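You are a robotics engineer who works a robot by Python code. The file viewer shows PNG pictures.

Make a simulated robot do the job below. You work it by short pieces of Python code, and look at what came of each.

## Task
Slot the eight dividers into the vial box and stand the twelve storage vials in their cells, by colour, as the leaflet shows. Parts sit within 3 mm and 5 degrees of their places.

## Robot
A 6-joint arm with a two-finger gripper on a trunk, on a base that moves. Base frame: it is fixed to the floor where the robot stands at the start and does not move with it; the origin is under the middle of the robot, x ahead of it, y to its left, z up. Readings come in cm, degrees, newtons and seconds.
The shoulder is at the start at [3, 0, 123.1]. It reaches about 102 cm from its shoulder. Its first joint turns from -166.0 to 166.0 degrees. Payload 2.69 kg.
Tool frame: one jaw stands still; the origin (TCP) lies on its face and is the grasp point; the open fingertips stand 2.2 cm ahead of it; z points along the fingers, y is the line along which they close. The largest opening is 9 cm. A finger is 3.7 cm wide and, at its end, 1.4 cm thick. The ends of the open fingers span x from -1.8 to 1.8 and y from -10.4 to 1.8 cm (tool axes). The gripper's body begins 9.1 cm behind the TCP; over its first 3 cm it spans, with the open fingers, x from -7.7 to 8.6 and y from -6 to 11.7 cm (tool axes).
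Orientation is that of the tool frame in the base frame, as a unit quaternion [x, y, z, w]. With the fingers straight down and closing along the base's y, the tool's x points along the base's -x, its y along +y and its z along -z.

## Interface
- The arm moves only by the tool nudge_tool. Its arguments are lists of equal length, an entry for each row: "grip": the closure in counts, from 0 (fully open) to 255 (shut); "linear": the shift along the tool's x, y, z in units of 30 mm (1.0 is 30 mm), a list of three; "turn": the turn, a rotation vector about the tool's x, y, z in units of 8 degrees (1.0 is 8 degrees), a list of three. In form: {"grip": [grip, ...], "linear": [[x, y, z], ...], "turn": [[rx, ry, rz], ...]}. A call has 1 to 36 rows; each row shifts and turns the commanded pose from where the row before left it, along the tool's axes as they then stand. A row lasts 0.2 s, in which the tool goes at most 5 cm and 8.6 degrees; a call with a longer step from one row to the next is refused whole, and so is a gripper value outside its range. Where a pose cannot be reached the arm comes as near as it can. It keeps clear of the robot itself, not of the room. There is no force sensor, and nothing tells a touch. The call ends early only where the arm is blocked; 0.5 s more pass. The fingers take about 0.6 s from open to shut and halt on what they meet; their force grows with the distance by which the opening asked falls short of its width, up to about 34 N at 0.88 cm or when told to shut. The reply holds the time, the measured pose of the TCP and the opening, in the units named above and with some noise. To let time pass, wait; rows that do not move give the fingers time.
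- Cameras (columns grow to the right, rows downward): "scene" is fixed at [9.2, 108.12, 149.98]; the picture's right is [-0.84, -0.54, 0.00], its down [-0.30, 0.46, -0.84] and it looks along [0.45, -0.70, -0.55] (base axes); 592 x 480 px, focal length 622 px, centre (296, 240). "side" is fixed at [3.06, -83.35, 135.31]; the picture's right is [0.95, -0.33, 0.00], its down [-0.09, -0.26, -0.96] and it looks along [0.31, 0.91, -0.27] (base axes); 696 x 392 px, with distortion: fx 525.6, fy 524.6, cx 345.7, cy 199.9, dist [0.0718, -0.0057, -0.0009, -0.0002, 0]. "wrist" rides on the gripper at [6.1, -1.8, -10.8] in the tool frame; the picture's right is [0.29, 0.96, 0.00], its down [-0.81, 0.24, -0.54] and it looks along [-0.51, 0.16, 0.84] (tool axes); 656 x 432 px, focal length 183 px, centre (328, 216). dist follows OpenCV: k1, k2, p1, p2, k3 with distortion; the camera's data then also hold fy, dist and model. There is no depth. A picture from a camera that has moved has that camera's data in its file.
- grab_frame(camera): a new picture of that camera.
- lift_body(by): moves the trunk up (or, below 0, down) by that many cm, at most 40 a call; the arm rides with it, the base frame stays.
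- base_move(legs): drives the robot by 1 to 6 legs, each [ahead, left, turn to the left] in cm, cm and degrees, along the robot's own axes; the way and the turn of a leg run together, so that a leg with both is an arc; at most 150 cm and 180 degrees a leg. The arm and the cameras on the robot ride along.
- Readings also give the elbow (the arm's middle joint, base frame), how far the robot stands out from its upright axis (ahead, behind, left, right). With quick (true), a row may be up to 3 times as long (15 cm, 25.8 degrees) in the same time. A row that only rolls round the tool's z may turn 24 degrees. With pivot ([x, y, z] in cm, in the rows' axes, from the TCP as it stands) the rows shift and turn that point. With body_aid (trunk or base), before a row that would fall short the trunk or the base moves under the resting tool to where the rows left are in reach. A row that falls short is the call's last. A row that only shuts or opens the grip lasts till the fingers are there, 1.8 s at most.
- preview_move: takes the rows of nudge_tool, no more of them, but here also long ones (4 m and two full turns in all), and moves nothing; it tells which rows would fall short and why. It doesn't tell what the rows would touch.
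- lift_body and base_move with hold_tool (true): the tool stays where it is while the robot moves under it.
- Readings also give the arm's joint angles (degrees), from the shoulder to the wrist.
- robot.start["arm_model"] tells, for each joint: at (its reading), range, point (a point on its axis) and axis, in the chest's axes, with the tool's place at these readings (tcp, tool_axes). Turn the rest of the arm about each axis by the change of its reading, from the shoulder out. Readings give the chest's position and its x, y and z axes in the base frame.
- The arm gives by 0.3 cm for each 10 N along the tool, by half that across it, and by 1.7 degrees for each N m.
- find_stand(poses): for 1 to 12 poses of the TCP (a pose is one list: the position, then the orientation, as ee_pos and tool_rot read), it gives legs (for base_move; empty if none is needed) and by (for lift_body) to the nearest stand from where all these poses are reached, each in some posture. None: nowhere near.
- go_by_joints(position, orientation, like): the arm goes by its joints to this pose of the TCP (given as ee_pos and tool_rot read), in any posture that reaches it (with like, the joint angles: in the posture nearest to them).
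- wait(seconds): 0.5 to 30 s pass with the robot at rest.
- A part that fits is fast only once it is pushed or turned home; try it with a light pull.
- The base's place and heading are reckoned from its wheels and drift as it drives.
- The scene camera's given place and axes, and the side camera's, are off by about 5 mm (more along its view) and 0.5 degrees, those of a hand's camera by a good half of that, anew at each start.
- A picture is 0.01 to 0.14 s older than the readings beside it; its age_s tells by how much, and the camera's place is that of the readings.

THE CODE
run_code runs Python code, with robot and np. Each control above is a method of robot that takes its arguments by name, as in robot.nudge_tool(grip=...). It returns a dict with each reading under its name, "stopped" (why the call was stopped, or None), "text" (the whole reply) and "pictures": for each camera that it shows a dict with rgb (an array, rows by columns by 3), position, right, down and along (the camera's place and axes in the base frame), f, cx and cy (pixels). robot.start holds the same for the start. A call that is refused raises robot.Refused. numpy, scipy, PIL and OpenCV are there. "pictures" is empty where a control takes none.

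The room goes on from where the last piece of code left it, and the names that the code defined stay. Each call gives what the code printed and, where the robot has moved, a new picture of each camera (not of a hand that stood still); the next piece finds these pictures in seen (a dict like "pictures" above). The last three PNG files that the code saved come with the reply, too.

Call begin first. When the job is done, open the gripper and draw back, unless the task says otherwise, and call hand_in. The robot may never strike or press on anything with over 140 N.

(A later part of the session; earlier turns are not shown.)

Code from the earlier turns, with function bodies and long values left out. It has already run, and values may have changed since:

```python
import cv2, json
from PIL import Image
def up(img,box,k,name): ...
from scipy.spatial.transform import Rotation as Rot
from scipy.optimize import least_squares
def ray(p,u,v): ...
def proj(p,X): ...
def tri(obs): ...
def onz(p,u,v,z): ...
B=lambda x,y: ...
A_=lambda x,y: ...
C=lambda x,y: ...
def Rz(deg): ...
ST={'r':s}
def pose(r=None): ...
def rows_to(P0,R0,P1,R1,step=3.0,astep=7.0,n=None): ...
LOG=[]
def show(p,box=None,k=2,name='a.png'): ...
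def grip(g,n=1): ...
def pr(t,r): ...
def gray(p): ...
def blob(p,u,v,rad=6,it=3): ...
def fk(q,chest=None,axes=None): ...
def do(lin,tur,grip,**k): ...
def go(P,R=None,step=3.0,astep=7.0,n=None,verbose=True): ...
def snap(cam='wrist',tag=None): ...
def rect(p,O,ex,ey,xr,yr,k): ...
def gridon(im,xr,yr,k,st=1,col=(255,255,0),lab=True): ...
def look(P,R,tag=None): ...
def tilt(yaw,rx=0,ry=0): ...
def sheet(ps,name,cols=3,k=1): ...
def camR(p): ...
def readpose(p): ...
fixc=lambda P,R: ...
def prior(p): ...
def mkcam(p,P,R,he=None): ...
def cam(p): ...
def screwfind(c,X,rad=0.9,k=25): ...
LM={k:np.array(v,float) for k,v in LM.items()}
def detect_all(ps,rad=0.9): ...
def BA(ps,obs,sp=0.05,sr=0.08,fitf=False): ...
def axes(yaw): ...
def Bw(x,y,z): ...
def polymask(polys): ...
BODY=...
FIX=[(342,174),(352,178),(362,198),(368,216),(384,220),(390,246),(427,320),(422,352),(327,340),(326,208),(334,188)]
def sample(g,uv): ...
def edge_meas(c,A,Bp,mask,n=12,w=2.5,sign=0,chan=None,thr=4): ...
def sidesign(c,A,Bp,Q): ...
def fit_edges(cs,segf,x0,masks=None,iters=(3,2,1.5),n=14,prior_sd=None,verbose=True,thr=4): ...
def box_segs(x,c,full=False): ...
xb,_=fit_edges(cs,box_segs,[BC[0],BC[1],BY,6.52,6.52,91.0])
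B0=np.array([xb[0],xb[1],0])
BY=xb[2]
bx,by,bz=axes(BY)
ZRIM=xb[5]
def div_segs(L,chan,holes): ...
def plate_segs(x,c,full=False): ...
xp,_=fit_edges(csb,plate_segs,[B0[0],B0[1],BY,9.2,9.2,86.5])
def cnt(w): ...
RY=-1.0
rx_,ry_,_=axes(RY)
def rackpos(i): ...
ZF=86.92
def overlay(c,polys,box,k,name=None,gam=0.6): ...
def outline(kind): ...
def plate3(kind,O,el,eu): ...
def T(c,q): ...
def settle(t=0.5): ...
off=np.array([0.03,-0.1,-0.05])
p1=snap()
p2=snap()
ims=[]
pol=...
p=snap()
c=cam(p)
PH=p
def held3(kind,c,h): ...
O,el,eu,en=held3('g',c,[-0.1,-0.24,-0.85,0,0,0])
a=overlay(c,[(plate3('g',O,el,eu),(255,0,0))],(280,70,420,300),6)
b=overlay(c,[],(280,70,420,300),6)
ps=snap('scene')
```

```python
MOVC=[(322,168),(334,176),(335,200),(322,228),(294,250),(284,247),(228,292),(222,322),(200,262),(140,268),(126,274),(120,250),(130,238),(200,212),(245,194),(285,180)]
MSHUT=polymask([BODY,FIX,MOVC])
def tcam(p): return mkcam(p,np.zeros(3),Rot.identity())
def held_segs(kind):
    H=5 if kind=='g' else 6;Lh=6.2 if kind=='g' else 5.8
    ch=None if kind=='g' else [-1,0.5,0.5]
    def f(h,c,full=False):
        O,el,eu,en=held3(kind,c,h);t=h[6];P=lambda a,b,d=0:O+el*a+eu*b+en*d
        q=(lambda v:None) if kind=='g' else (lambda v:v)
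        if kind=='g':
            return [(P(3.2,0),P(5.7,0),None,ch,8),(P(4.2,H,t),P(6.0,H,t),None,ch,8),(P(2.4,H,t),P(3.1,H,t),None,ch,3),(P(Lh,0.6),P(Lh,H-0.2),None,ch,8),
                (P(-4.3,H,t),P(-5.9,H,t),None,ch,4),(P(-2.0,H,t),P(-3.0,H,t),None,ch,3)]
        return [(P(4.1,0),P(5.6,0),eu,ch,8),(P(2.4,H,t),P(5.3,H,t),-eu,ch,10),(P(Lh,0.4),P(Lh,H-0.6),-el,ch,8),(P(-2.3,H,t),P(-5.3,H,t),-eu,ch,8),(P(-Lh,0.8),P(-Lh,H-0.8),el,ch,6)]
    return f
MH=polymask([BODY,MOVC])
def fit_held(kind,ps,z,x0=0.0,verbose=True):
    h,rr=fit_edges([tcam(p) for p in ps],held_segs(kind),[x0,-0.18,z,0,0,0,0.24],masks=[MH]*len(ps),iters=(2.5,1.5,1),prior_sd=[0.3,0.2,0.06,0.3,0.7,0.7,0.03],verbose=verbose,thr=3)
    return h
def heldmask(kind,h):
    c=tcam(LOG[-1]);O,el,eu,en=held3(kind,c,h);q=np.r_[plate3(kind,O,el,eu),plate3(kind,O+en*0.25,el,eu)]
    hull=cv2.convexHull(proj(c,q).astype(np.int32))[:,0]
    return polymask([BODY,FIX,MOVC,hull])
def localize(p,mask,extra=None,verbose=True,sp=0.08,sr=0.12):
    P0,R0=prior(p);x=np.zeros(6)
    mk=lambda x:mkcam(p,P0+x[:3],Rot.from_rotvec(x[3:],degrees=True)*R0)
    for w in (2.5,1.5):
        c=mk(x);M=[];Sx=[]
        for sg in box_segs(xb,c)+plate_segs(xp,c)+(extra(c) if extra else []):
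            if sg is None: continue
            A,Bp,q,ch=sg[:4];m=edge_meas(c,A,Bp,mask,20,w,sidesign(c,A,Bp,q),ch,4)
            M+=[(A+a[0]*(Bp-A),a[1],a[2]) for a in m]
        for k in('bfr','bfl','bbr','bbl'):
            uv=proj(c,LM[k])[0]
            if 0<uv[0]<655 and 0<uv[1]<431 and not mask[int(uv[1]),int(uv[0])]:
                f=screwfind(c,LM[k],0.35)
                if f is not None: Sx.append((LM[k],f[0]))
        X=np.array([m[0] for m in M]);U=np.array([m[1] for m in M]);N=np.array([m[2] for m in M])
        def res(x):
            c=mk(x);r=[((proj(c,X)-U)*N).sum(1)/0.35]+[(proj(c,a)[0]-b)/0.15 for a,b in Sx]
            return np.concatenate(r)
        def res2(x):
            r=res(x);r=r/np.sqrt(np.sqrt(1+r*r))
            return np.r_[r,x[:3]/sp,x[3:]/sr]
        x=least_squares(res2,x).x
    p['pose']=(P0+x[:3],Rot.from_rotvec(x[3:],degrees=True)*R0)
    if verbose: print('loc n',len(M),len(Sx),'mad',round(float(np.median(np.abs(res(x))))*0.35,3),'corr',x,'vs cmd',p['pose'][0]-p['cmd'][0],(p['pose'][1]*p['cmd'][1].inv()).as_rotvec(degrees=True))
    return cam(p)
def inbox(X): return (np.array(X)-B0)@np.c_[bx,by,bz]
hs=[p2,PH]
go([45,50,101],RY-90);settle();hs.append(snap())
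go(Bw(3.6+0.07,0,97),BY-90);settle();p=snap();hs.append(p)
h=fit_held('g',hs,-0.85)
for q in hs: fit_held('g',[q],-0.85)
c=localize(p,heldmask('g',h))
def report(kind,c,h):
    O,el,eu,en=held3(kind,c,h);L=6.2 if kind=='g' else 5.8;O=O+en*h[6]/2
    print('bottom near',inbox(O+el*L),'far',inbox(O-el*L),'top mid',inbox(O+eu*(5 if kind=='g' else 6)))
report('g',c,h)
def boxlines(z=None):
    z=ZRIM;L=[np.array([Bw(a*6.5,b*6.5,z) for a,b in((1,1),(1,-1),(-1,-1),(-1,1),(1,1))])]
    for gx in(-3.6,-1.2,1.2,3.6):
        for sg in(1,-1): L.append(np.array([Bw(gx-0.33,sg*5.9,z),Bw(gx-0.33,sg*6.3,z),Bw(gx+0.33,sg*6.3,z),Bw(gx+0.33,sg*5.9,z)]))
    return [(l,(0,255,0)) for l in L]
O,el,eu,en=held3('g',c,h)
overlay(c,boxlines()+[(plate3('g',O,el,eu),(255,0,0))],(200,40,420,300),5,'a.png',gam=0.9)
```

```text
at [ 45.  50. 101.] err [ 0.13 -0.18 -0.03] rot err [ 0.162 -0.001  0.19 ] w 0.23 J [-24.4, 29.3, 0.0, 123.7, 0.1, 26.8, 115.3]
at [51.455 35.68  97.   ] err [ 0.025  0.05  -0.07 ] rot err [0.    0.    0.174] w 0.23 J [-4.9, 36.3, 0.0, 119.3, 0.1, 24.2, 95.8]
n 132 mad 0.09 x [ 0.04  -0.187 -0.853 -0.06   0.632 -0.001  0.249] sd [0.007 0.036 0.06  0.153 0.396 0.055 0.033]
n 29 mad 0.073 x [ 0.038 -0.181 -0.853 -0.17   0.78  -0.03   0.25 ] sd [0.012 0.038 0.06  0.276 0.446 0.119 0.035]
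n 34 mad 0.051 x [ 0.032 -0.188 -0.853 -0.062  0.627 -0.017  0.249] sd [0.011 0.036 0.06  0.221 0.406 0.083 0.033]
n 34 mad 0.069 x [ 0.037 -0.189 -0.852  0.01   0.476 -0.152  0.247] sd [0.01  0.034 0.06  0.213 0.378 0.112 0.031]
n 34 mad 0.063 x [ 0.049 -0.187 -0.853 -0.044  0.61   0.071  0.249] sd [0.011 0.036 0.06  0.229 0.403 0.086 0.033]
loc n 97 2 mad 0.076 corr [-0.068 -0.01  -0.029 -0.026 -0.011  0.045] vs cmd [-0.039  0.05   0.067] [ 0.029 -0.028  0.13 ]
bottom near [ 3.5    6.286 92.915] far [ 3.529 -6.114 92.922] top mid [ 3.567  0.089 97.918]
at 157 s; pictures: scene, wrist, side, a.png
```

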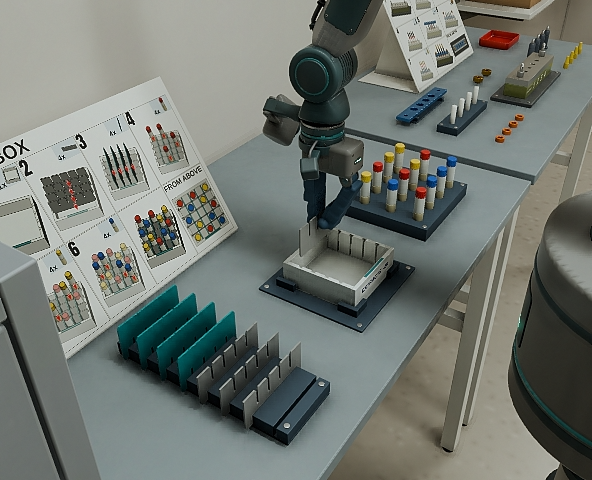

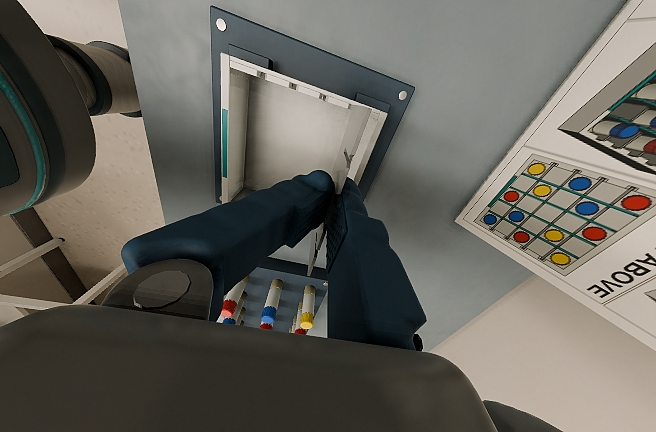

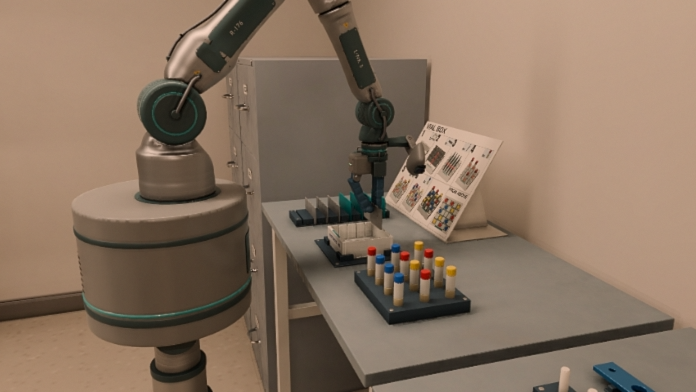

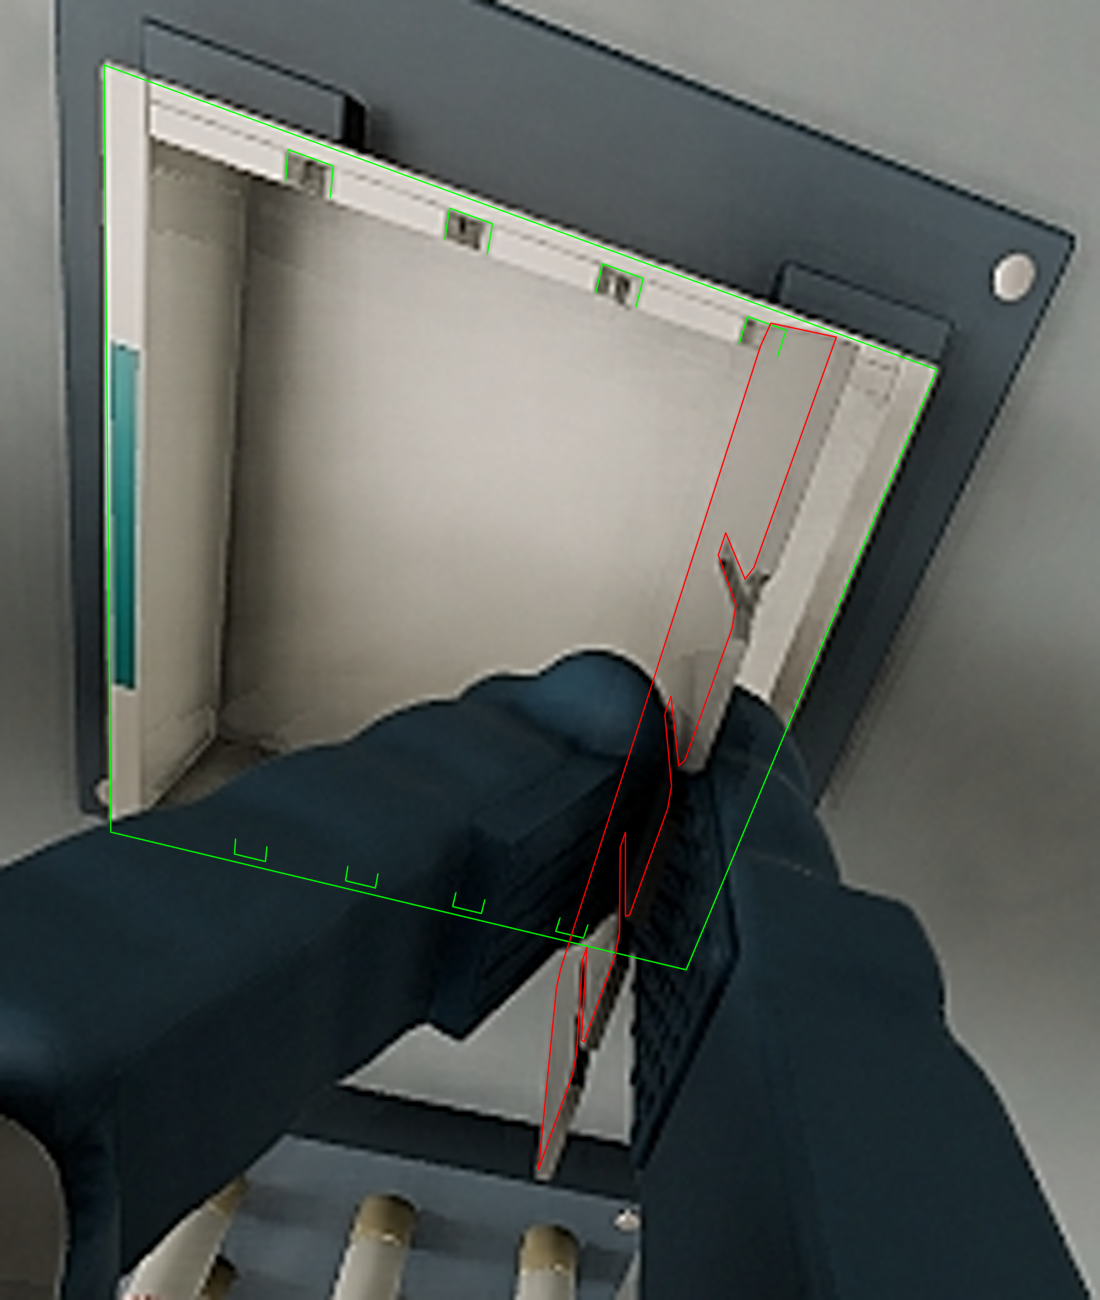

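```python
def held_state(kind,c,h):
    O,el,eu,en=held3(kind,c,h);O=O+en*h[6]/2
    mid=O+eu*1.5
    return inbox(mid)-[0,0,1.5],el,eu
def stepto(kind,h,tgt,zb,corr=True,step=1.0,c=None,gain=1.0):
    """move so that the bottom middle of the held divider is at box coords tgt, height zb"""
    m,el,eu=held_state(kind,c,h)
    d=np.array([tgt[0]-m[0],tgt[1]-m[1],zb-m[2]])
    if not corr: d[:2]=0
    d[:2]*=gain
    go(ST['P']+d[0]*bx+d[1]*by+d[2]*bz,step=step,verbose=False)
    settle();p=snap();c=localize(p,heldmask(kind,h),verbose=False)
    m,el,eu=held_state(kind,c,h)
    print('bottom',m,'along',el@np.c_[bx,by,bz],'vs cmd',p['pose'][0]-p['cmd'][0],'read',np.array(ST['r']['ee_pos'])-ST['P'],'w',ST['r']['width'])
    return p,c
go(ST['P'],Rot.from_euler('z',-0.13,degrees=True)*ST['R'],verbose=False)
p,c=stepto('g',h,(3.6,0),ZRIM+0.25,c=c)
pa,ca=p,c
m,_,_=held_state('g',c,h)
if abs(m[0]-3.6)<0.15 and abs(m[1])<0.15:
    p,c=stepto('g',h,(3.6,0),ZRIM-0.7,c=c,step=0.3,gain=0.6)
    print(fit_held('g',[p],-0.85))
ims=[]
for q in (ca,c):
    O,el,eu,en=held3('g',q,h)
    ims.append(overlay(q,[(plate3('g',O,el,eu),(255,0,0))],(290,70,400,290),6,gam=1))
Image.fromarray(np.hstack(ims)).save('a.png')
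show(snap('scene'),(270,170,400,310),7,'b.png')
```

```text
bottom [ 3.561  0.01  91.161] along [-0.002  1.    -0.001] vs cmd [-0.08   0.061 -0.027] read [ 0.047  0.077 -0.096] w 0.23
bottom [ 3.644  0.012 90.271] along [0.    1.    0.001] vs cmd [-0.031  0.064 -0.06 ] read [ 0.083  0.034 -0.099] w 0.23
n 34 mad 0.043 x [ 0.039 -0.187 -0.852  1.031  0.473 -0.252  0.247] sd [0.011 0.034 0.06  0.262 0.38  0.088 0.031]
[ 0.039 -0.187 -0.852  1.031  0.473 -0.252  0.247]
at 160 s; pictures: scene, wrist, side, a.png, b.png
```

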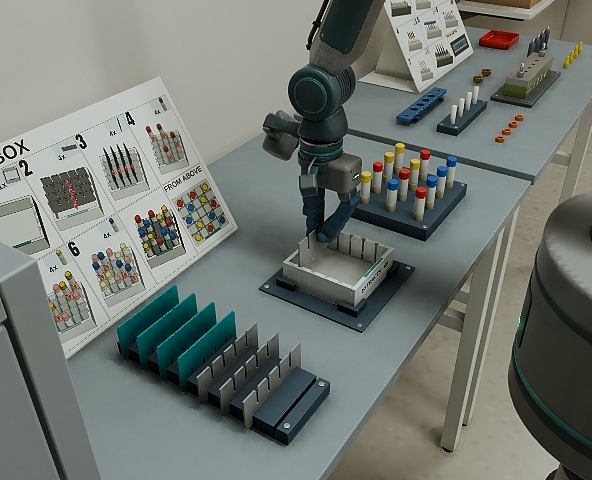

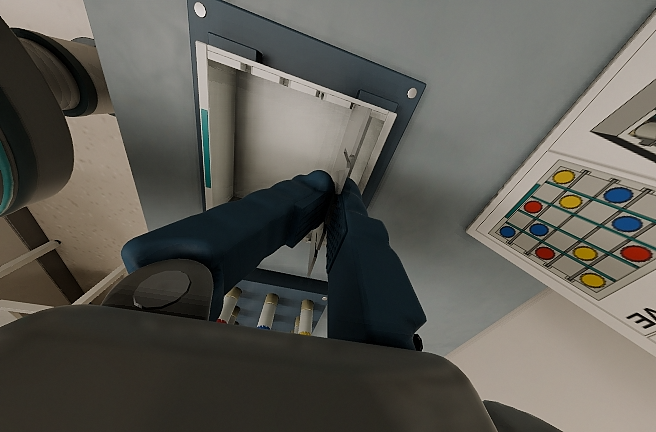

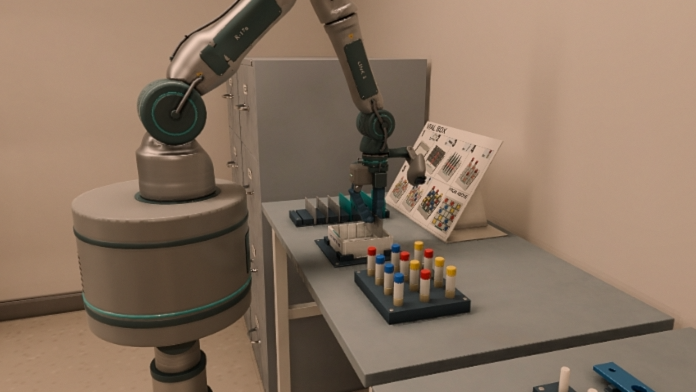

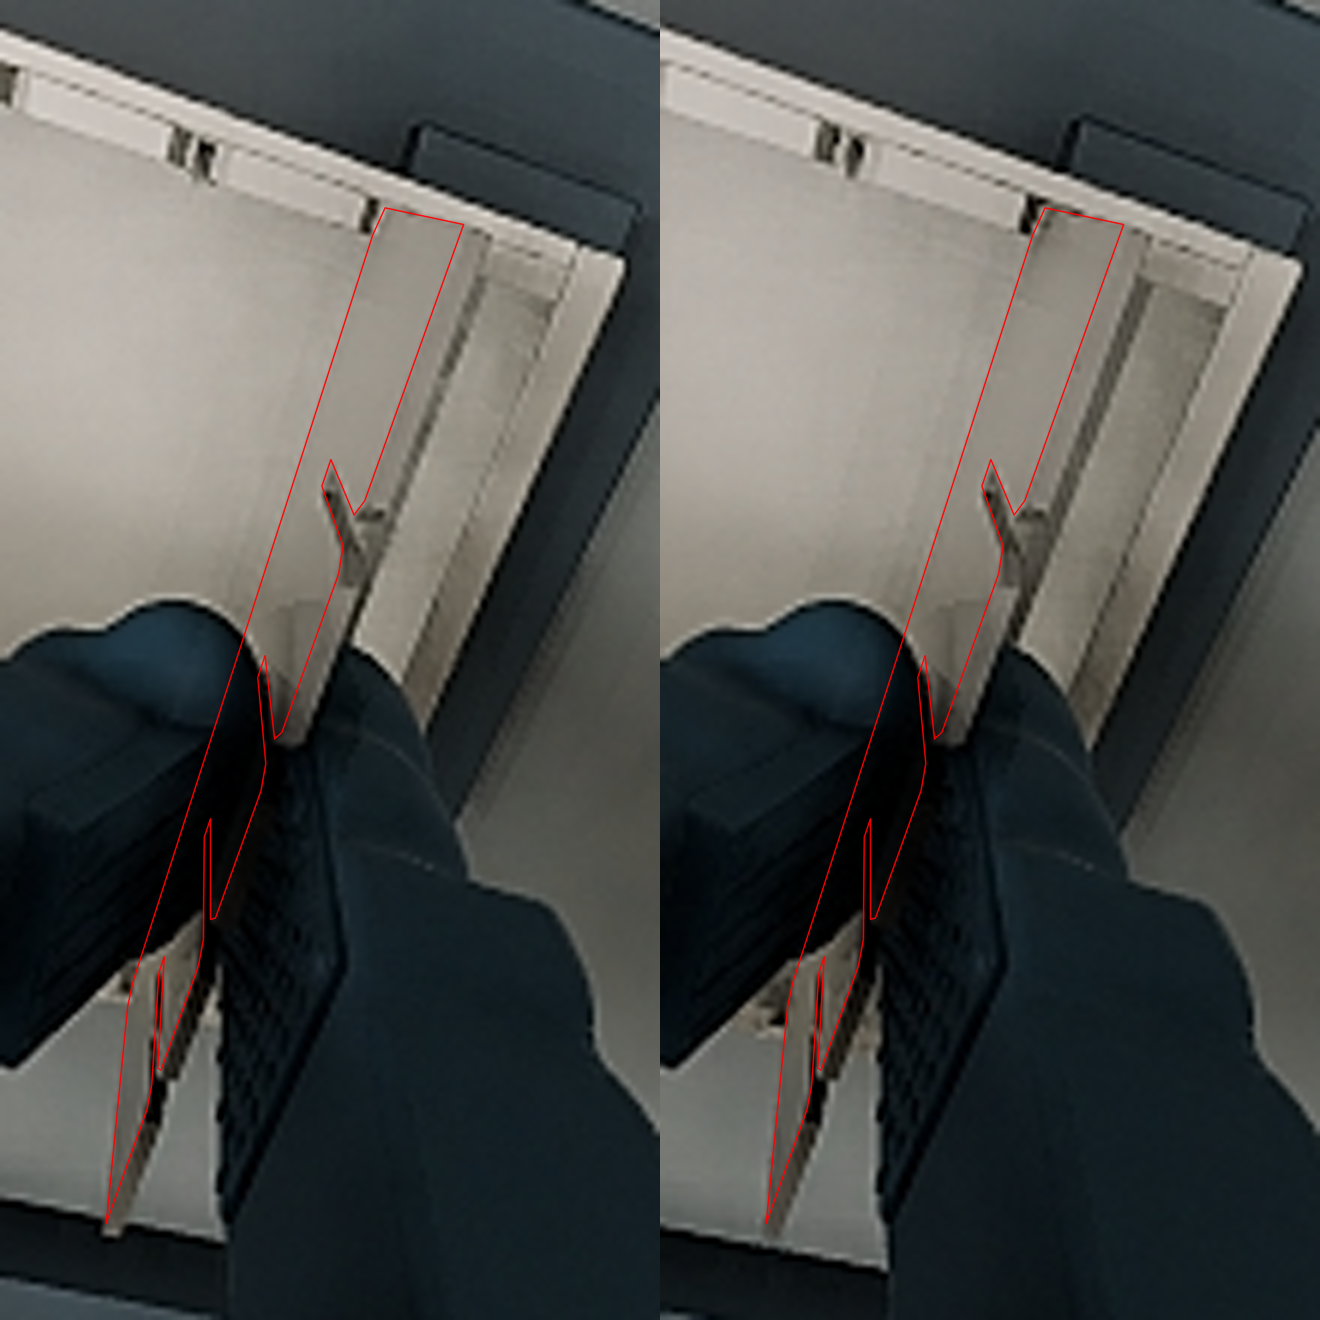

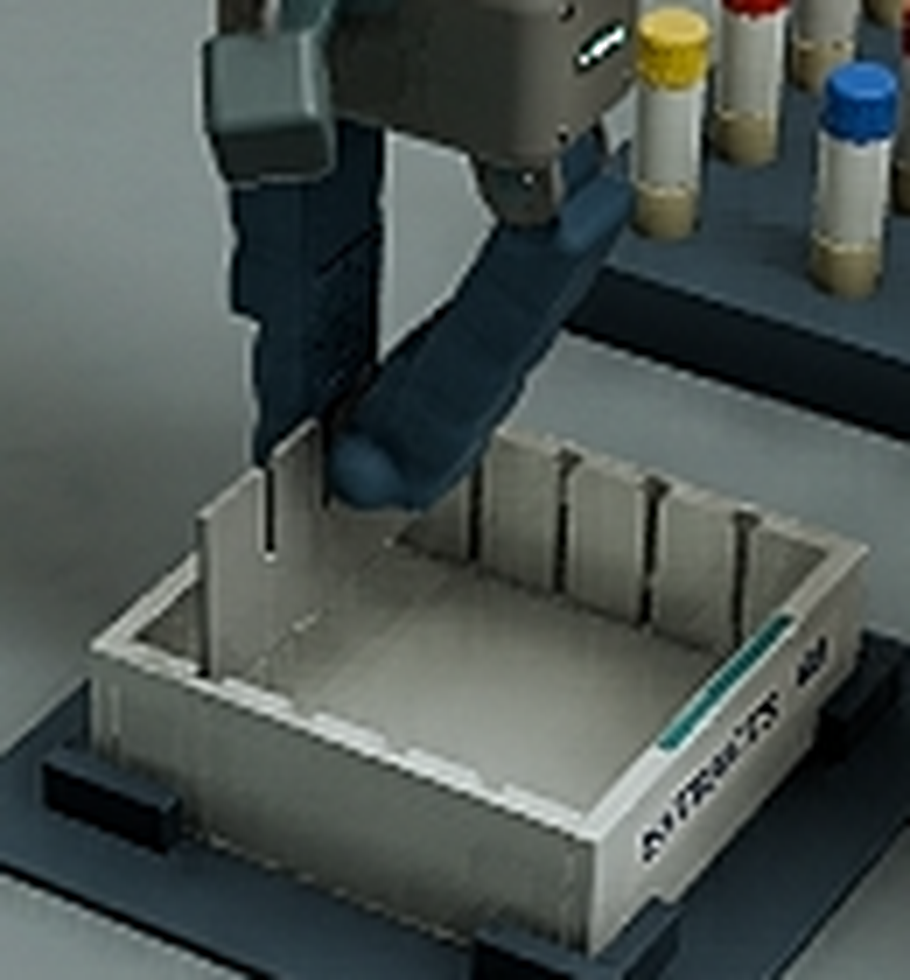

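```python
def inhand_img(p): return p['rgb'][95:275,300:385]
seq=[p]
for zb in (89.2,88.2,87.3,ZF-0.1):
    p,c=stepto('g',h,(3.6,0),zb,c=c,step=0.35,gain=0.5);seq.append(p)
    if p['pose'][0][2]-p['cmd'][0][2]>0.25: print('resistance');break
ims=[]
for q in seq:
    q=cam(q);O,el,eu,en=held3('g',q,h)
    ims.append(overlay(q,[(plate3('g',O,el,eu),(255,0,0))],(300,85,390,285),4,gam=0.8))
Image.fromarray(np.hstack(ims)).save('a.png')
```

```text
bottom [ 3.629 -0.005 89.233] along [-0.     1.     0.002] vs cmd [-0.028  0.05  -0.026] read [ 0.176  0.019 -0.178] w 0.23
bottom [ 3.641  0.012 88.235] along [-0.001  1.     0.002] vs cmd [0.013 0.064 0.009] read [ 0.12   0.116 -0.105] w 0.23
bottom [ 3.596  0.045 87.287] along [-0.001  1.     0.002] vs cmd [-0.017  0.103 -0.005] read [ 0.281  0.142 -0.04 ] w 0.23
bottom [ 3.623 -0.014 86.901] along [-0.001  1.     0.001] vs cmd [0.009 0.069 0.076] read [0.099 0.015 0.137] w 0.23
at 165 s; pictures: scene, wrist, side, a.png
```

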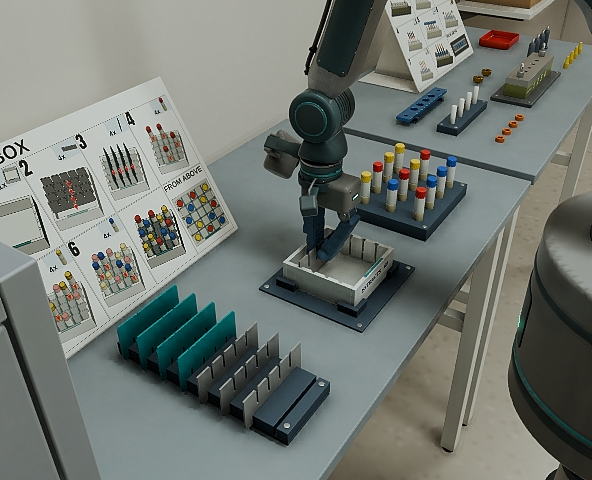

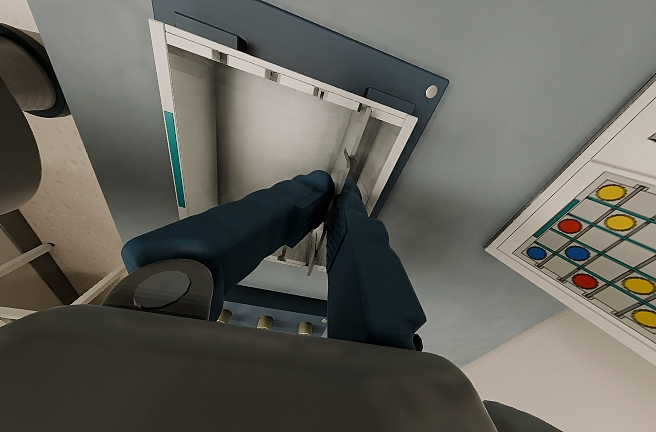

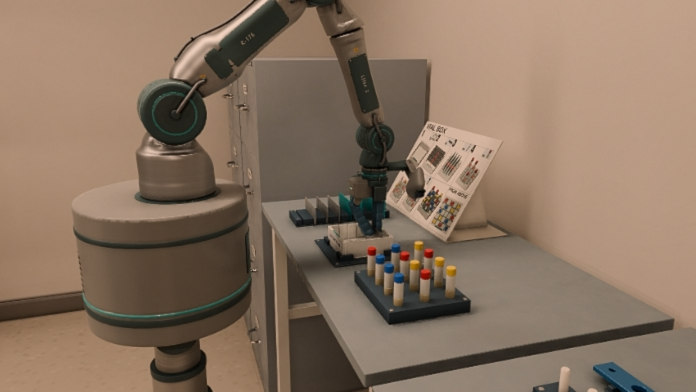

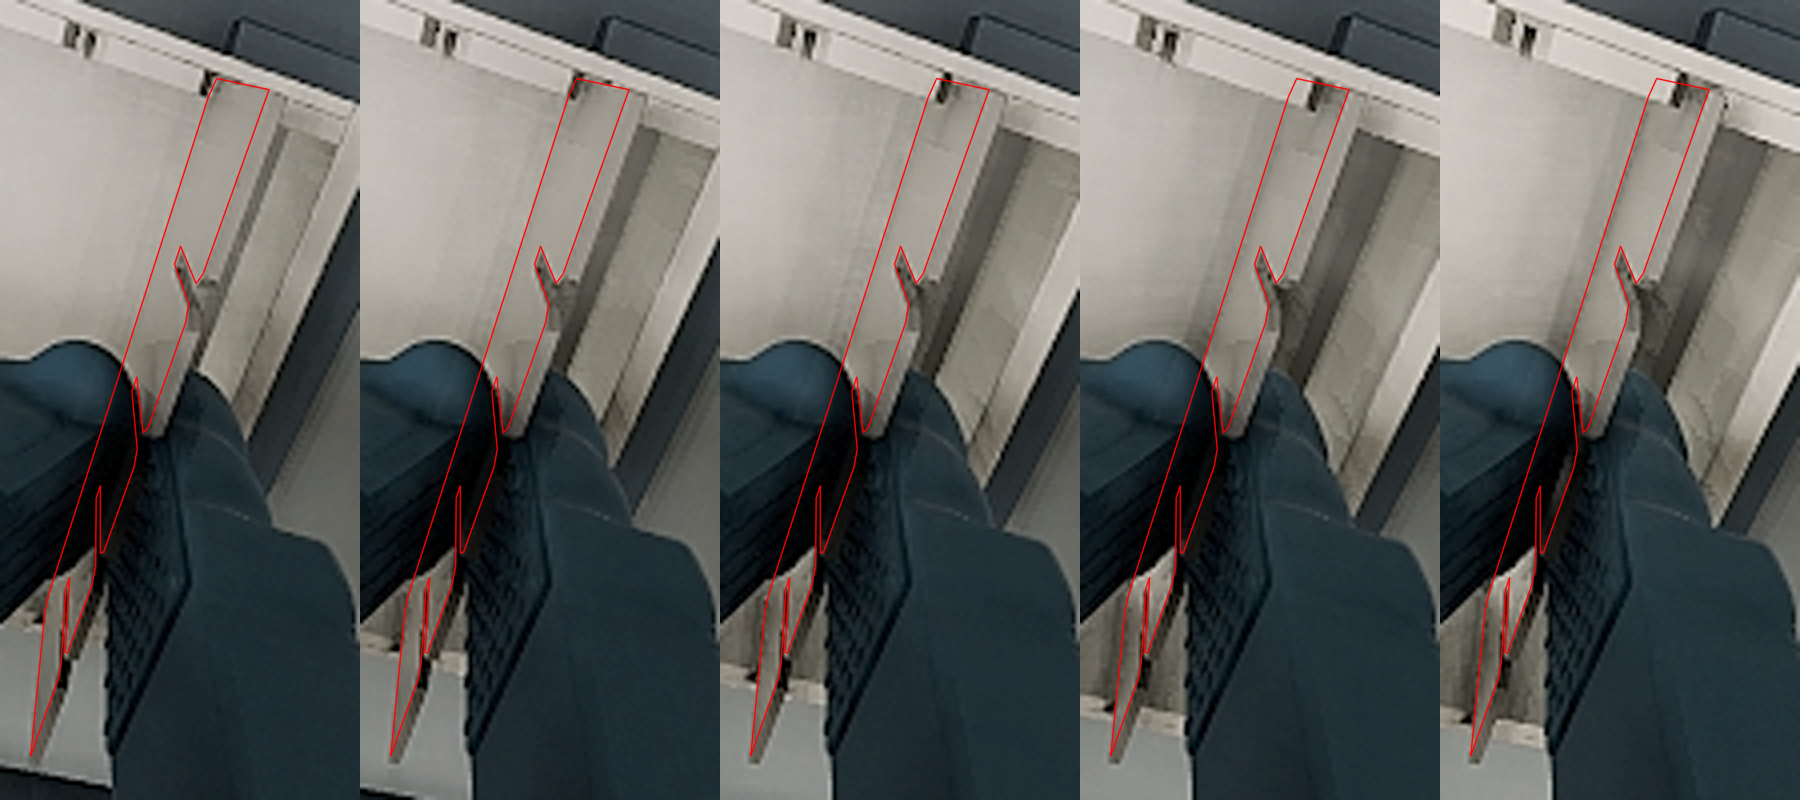

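```python
p,c=stepto('g',h,(3.6,0),ZF-0.3,c=c,step=0.2,gain=0.0)
go(ST['P']+[0,0,0.3],verbose=False)
def release_up(w,side,dz=7):
    print('open',grip(cnt(w)))
    go(ST['P']+ST['R'].apply([0,side,0]),verbose=False)
    go(ST['P']+[0,0,3.3],step=0.6,verbose=False);go(ST['P']+[0,0,dz-3.3],step=2,verbose=False)
release_up(0.9,0.08)
settle();p=snap();c=localize(p,polymask([BODY,FIX,MOVC,[(290,160),(325,165),(320,200),(280,240),(110,270),(110,235)]]))
M1=polymask([BODY,FIX,MOVC,[(290,160),(325,165),(320,200),(280,240),(110,270),(110,235)]])
overlay(c,boxlines()+[(plate3('g',Bw(3.5,0,ZF),by,bz),(255,0,0))],(200,40,420,300),5,'a.png',gam=0.9)
show(snap('scene'),(270,190,410,320),7,'b.png')
```

```text
bottom [ 3.627 -0.001 86.889] along [-0.001  1.     0.   ] vs cmd [0.012 0.084 0.345] read [0.109 0.025 0.408] w 0.23
open 1.02
loc n 98 2 mad 0.074 corr [-0.088  0.007  0.02  -0.006 -0.33  -0.068] vs cmd [-0.075  0.037  0.063] [ 0.02  -0.304 -0.066]
at 171 s; pictures: scene, wrist, side, a.png, b.png
```

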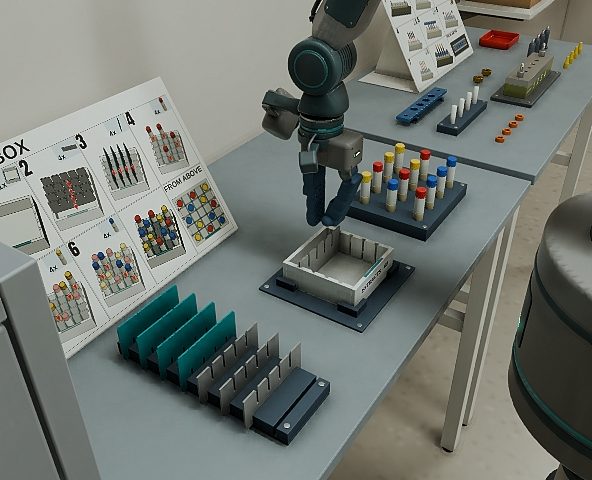

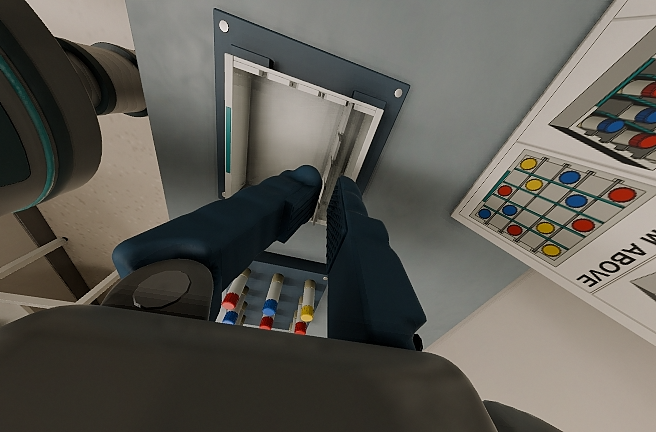

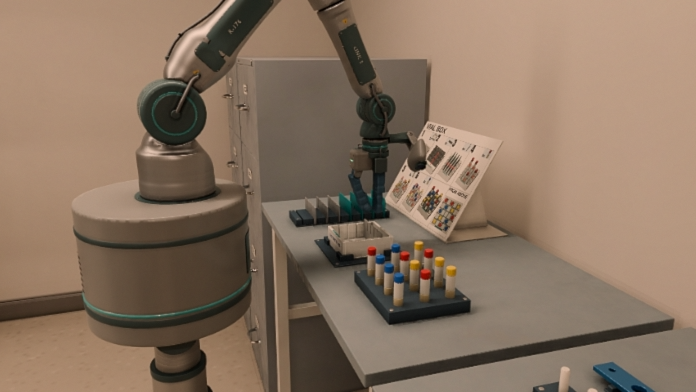

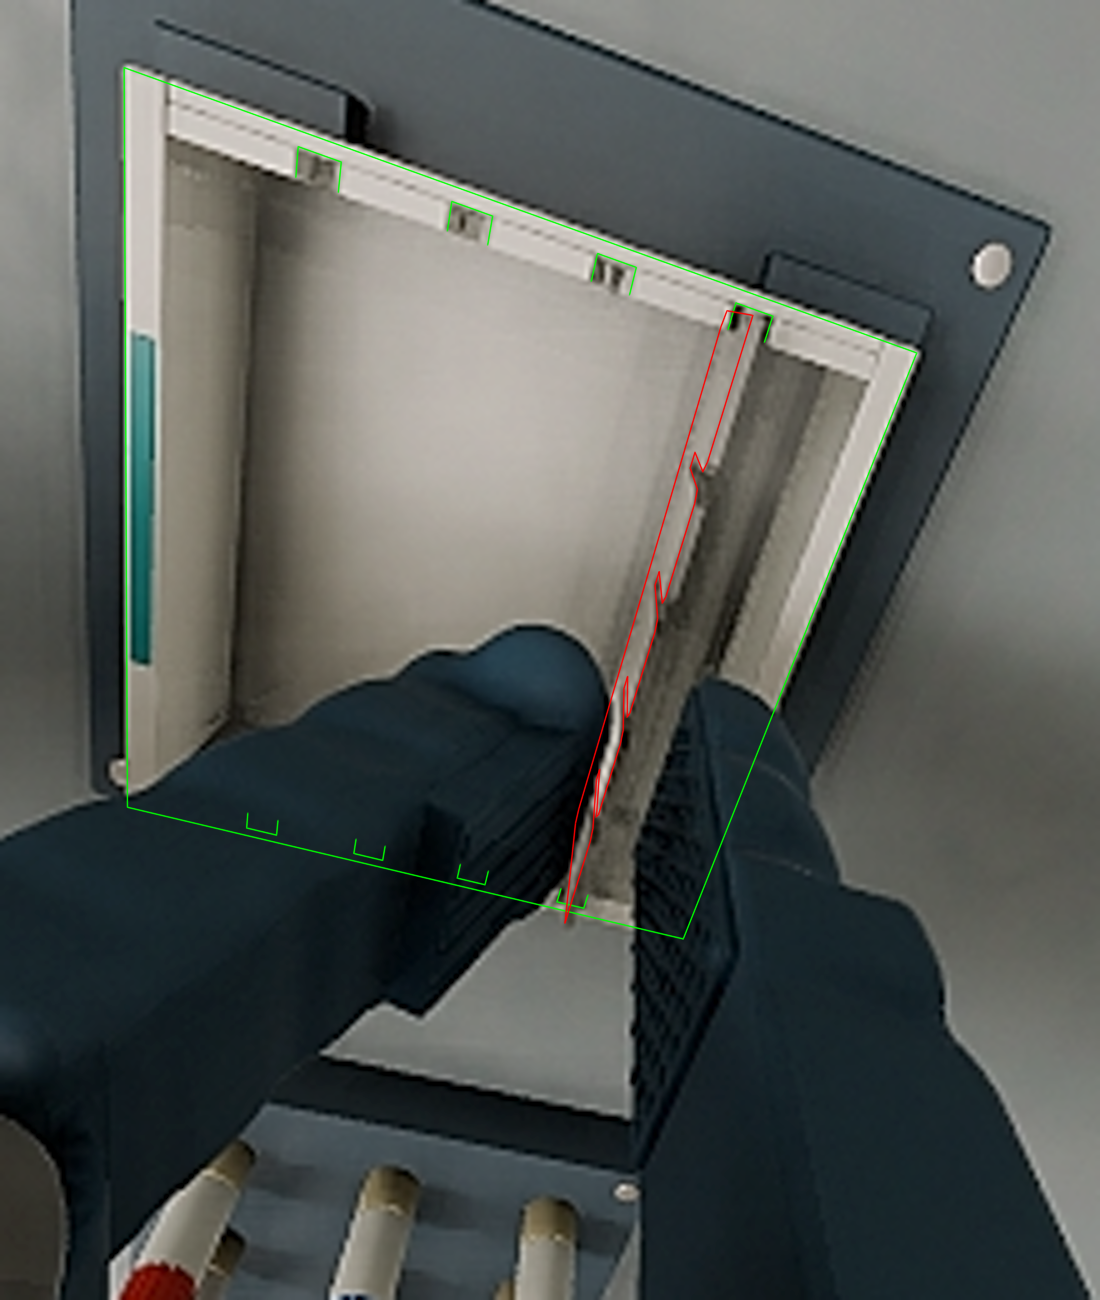

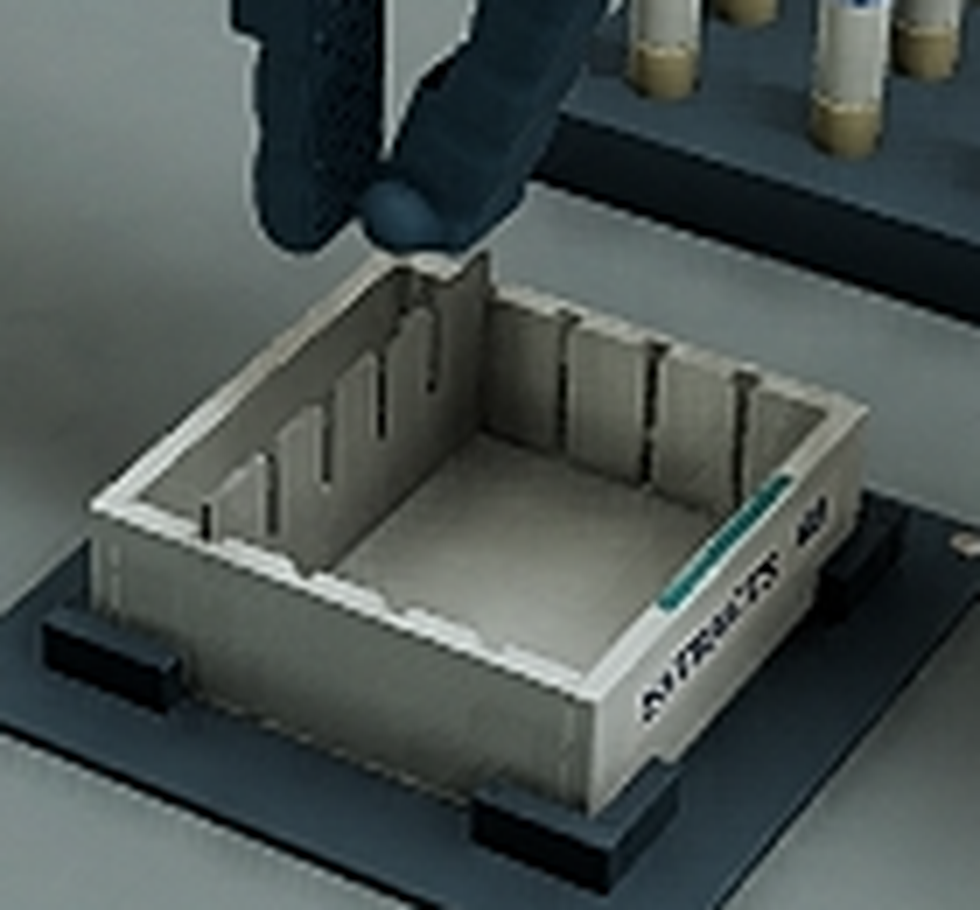

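```python
def fit_free(kind,p,z,y0):
    h,rr=fit_edges([tcam(p)],held_segs(kind),[0,y0,z,0,0.5,0,0.245],masks=[M1],iters=(3.5,2,1),prior_sd=[0.3,0.3,0.06,0.2,0.4,0.3,0.02],verbose=False,thr=3)
    return h
def pick_div(i,depth):
    kind='g' if i<4 else 't';top=91.52 if i<4 else 92.5
    if abs(ST['r']['width']-1.0)>0.2: grip(cnt(1.0))
    P=rackpos(i)+[-0.05,-0.08,0]
    go(P+rx_*0.4+[0,0,max(ST['P'][2],98)],RY-90,verbose=False)
    go(P+rx_*0.4+[0,0,top+2.8],step=2,verbose=False)
    go(P+rx_*0.4+[0,0,top-depth],step=1.0,verbose=False);settle()
    p=snap();z=-(top-prior(p)[0][2]);hh=fit_free(kind,p,z,-0.52);print('before',hh,'read',np.array(ST['r']['ee_pos'])-ST['P'])
    dy=np.clip(hh[1]+0.21,-0.45,-0.15);dx=np.clip(hh[0],-0.15,0.15)
    go(ST['P']+ST['R'].apply([dx,dy,0]),verbose=False)
    w=grip(255);settle();p2=snap();print('w',w)
    assert 0.15<w<0.32
    z=np.mean([z,-(top-prior(p2)[0][2]),-depth])
    go(ST['P']+[0,0,2.5],step=0.6,verbose=False);p3=snap();go(ST['P']+[0,0,7],step=2,verbose=False);settle();p4=snap()
    return [p2,p3,p4],z
def strip(kind,h,ps,name='a.png',k=4,box=(300,85,390,285)):
    ims=[]
    for q in ps:
        q=cam(q);O,el,eu,en=held3(kind,q,h)
        ims.append(overlay(q,[(plate3(kind,O,el,eu),(255,0,0))],box,k,gam=0.8))
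    Image.fromarray(np.hstack(ims)).save(name)
def bring_grey(gx,hs,z):
    go([45,50,101],RY-90,verbose=False);settle();hs.append(snap())
    h=fit_held('g',hs,z)
    go(Bw(gx+0.12,-0.08,98.5),BY-90-0.1,verbose=False);go(Bw(gx+0.12,-0.08,96.5),verbose=False);settle();p=snap()
    c=localize(p,heldmask('g',h));report('g',c,h)
    for k in range(3):
        p,c=stepto('g',h,(gx,0),ZRIM+0.3,c=c);m,el,_=held_state('g',c,h)
        if abs(m[0]-gx)<0.09 and abs(m[1])<0.08: break
    else: raise RuntimeError('not aligned')
    pa=p
    p,c=stepto('g',h,(gx,0),ZRIM-0.7,c=c,step=0.3,gain=0.6)
    strip('g',h,[hs[0],hs[2],pa,p])
    return h,p,c
hs,z=pick_div(1,0.85)
h,p,c=bring_grey(1.2,hs,z)
```

```text
before [ 0.003 -0.497 -0.823  0.004  0.362 -0.238  0.139] read [ 0.13   0.129 -0.05 ]
w 0.23
n 136 mad 0.085 x [-0.007 -0.182 -0.84  -0.077  0.651  0.051  0.249] sd [0.007 0.036 0.06  0.154 0.4   0.059 0.034]
loc n 103 2 mad 0.076 corr [-0.053  0.007 -0.006  0.011 -0.268 -0.056] vs cmd [ 0.08  -0.061 -0.087] [-0.016 -0.26  -0.074]
bottom near [ 1.33   6.046 92.242] far [ 1.281 -6.354 92.261] top mid [ 1.34  -0.146 97.251]
bottom [ 1.154  0.046 91.318] along [ 0.004  1.    -0.002] vs cmd [ 0.035 -0.013 -0.073] read [ 0.11  -0.014 -0.123] w 0.23
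bottom [ 1.199  0.034 90.372] along [ 0.003  1.    -0.001] vs cmd [ 0.063 -0.001 -0.006] read [0.173 0.074 0.011] w 0.23
at 191 s; pictures: scene, wrist, side, a.png
```

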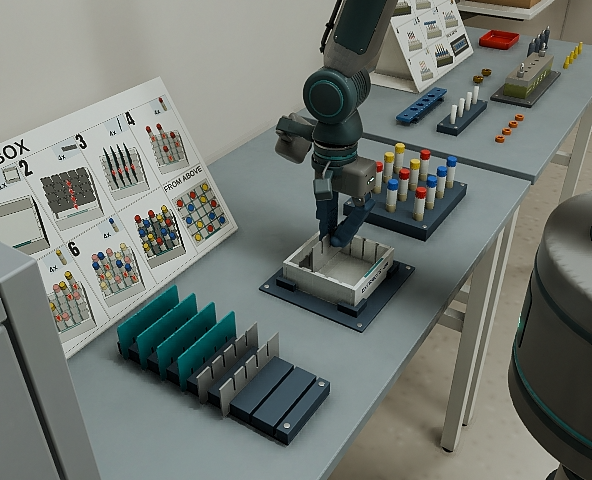

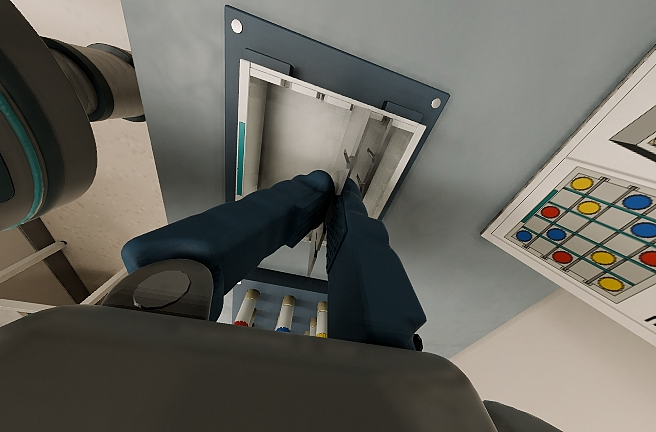

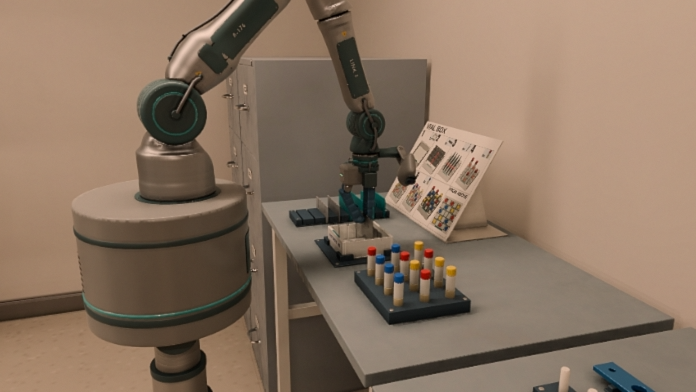

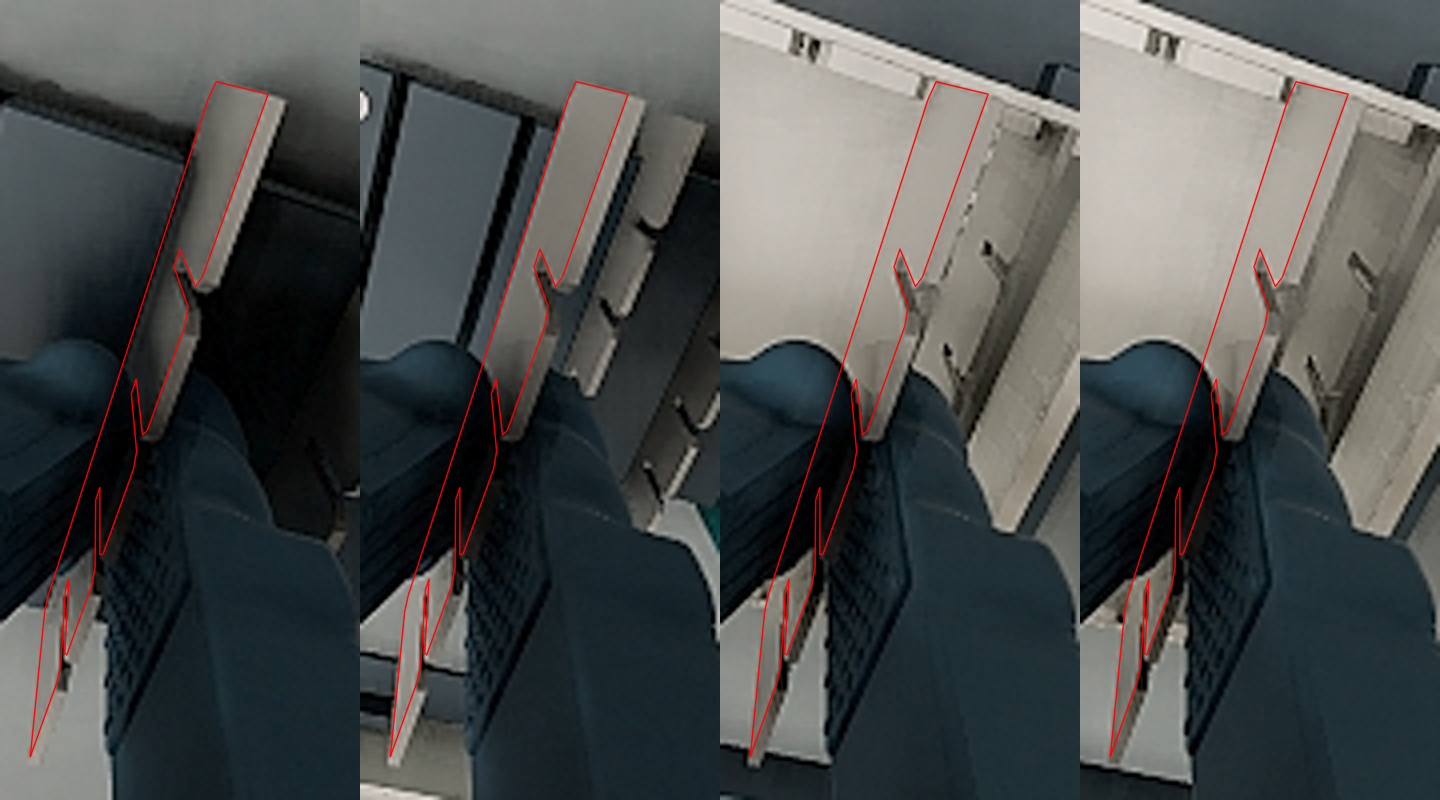

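```python
def seat_grey(gx,h,c,zs=(89.2,88.2,87.3,ZF-0.25)):
    seq=[]
    for zb in zs:
        p,c=stepto('g',h,(gx,0),zb,c=c,step=0.35,gain=0.5);seq.append(p)
        if zb>ZF and p['pose'][0][2]-p['cmd'][0][2]>0.25: strip('g',h,seq);raise RuntimeError('resistance')
    strip('g',h,seq)
    return c
c=seat_grey(1.2,h,c)
go(ST['P']+[0,0,0.2],verbose=False)
release_up(0.9,0.06)
def check(greys,teals=(),name='b.png',box=(200,40,440,300),k=4,mask=None):
    settle();p=snap();c=localize(p,M1 if mask is None else mask)
    pol=boxlines()
    for gx in greys:
        sg=np.sign(inbox(c['position'])[0]-gx);pol.append((plate3('g',Bw(gx+sg*0.1,0,ZF),by,bz),(255,0,0)))
    for gy in teals:
        sg=np.sign(inbox(c['position'])[1]-gy);pol.append((plate3('t',Bw(0,gy+sg*0.1,ZF),bx,bz),(255,255,0)))
    overlay(c,pol,box,k,name,gam=0.9);return p
check([3.6,1.2]);show(snap('scene'),(270,190,410,320),6,'c.png')
```

```text
bottom [ 1.189  0.118 89.307] along [ 0.003  1.    -0.003] vs cmd [0.05  0.107 0.102] read [0.202 0.161 0.103] w 0.23
bottom [ 1.223  0.045 88.126] along [0.003 1.    0.003] vs cmd [0.085 0.077 0.028] read [ 0.308  0.08  -0.01 ] w 0.23
bottom [ 1.229  0.    87.282] along [0.002 1.    0.002] vs cmd [0.095 0.056 0.01 ] read [0.23  0.083 0.067] w 0.23
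bottom [ 1.195  0.019 86.837] along [0.002 1.    0.   ] vs cmd [0.071 0.08  0.177] read [0.274 0.213 0.229] w 0.23
open 1.01
loc n 79 2 mad 0.076 corr [ 0.004  0.012 -0.006 -0.016 -0.064  0.015] vs cmd [0.083 0.13  0.085] [-0.051 -0.003 -0.023]
at 202 s; pictures: scene, wrist, side, a.png, b.png, c.png
```

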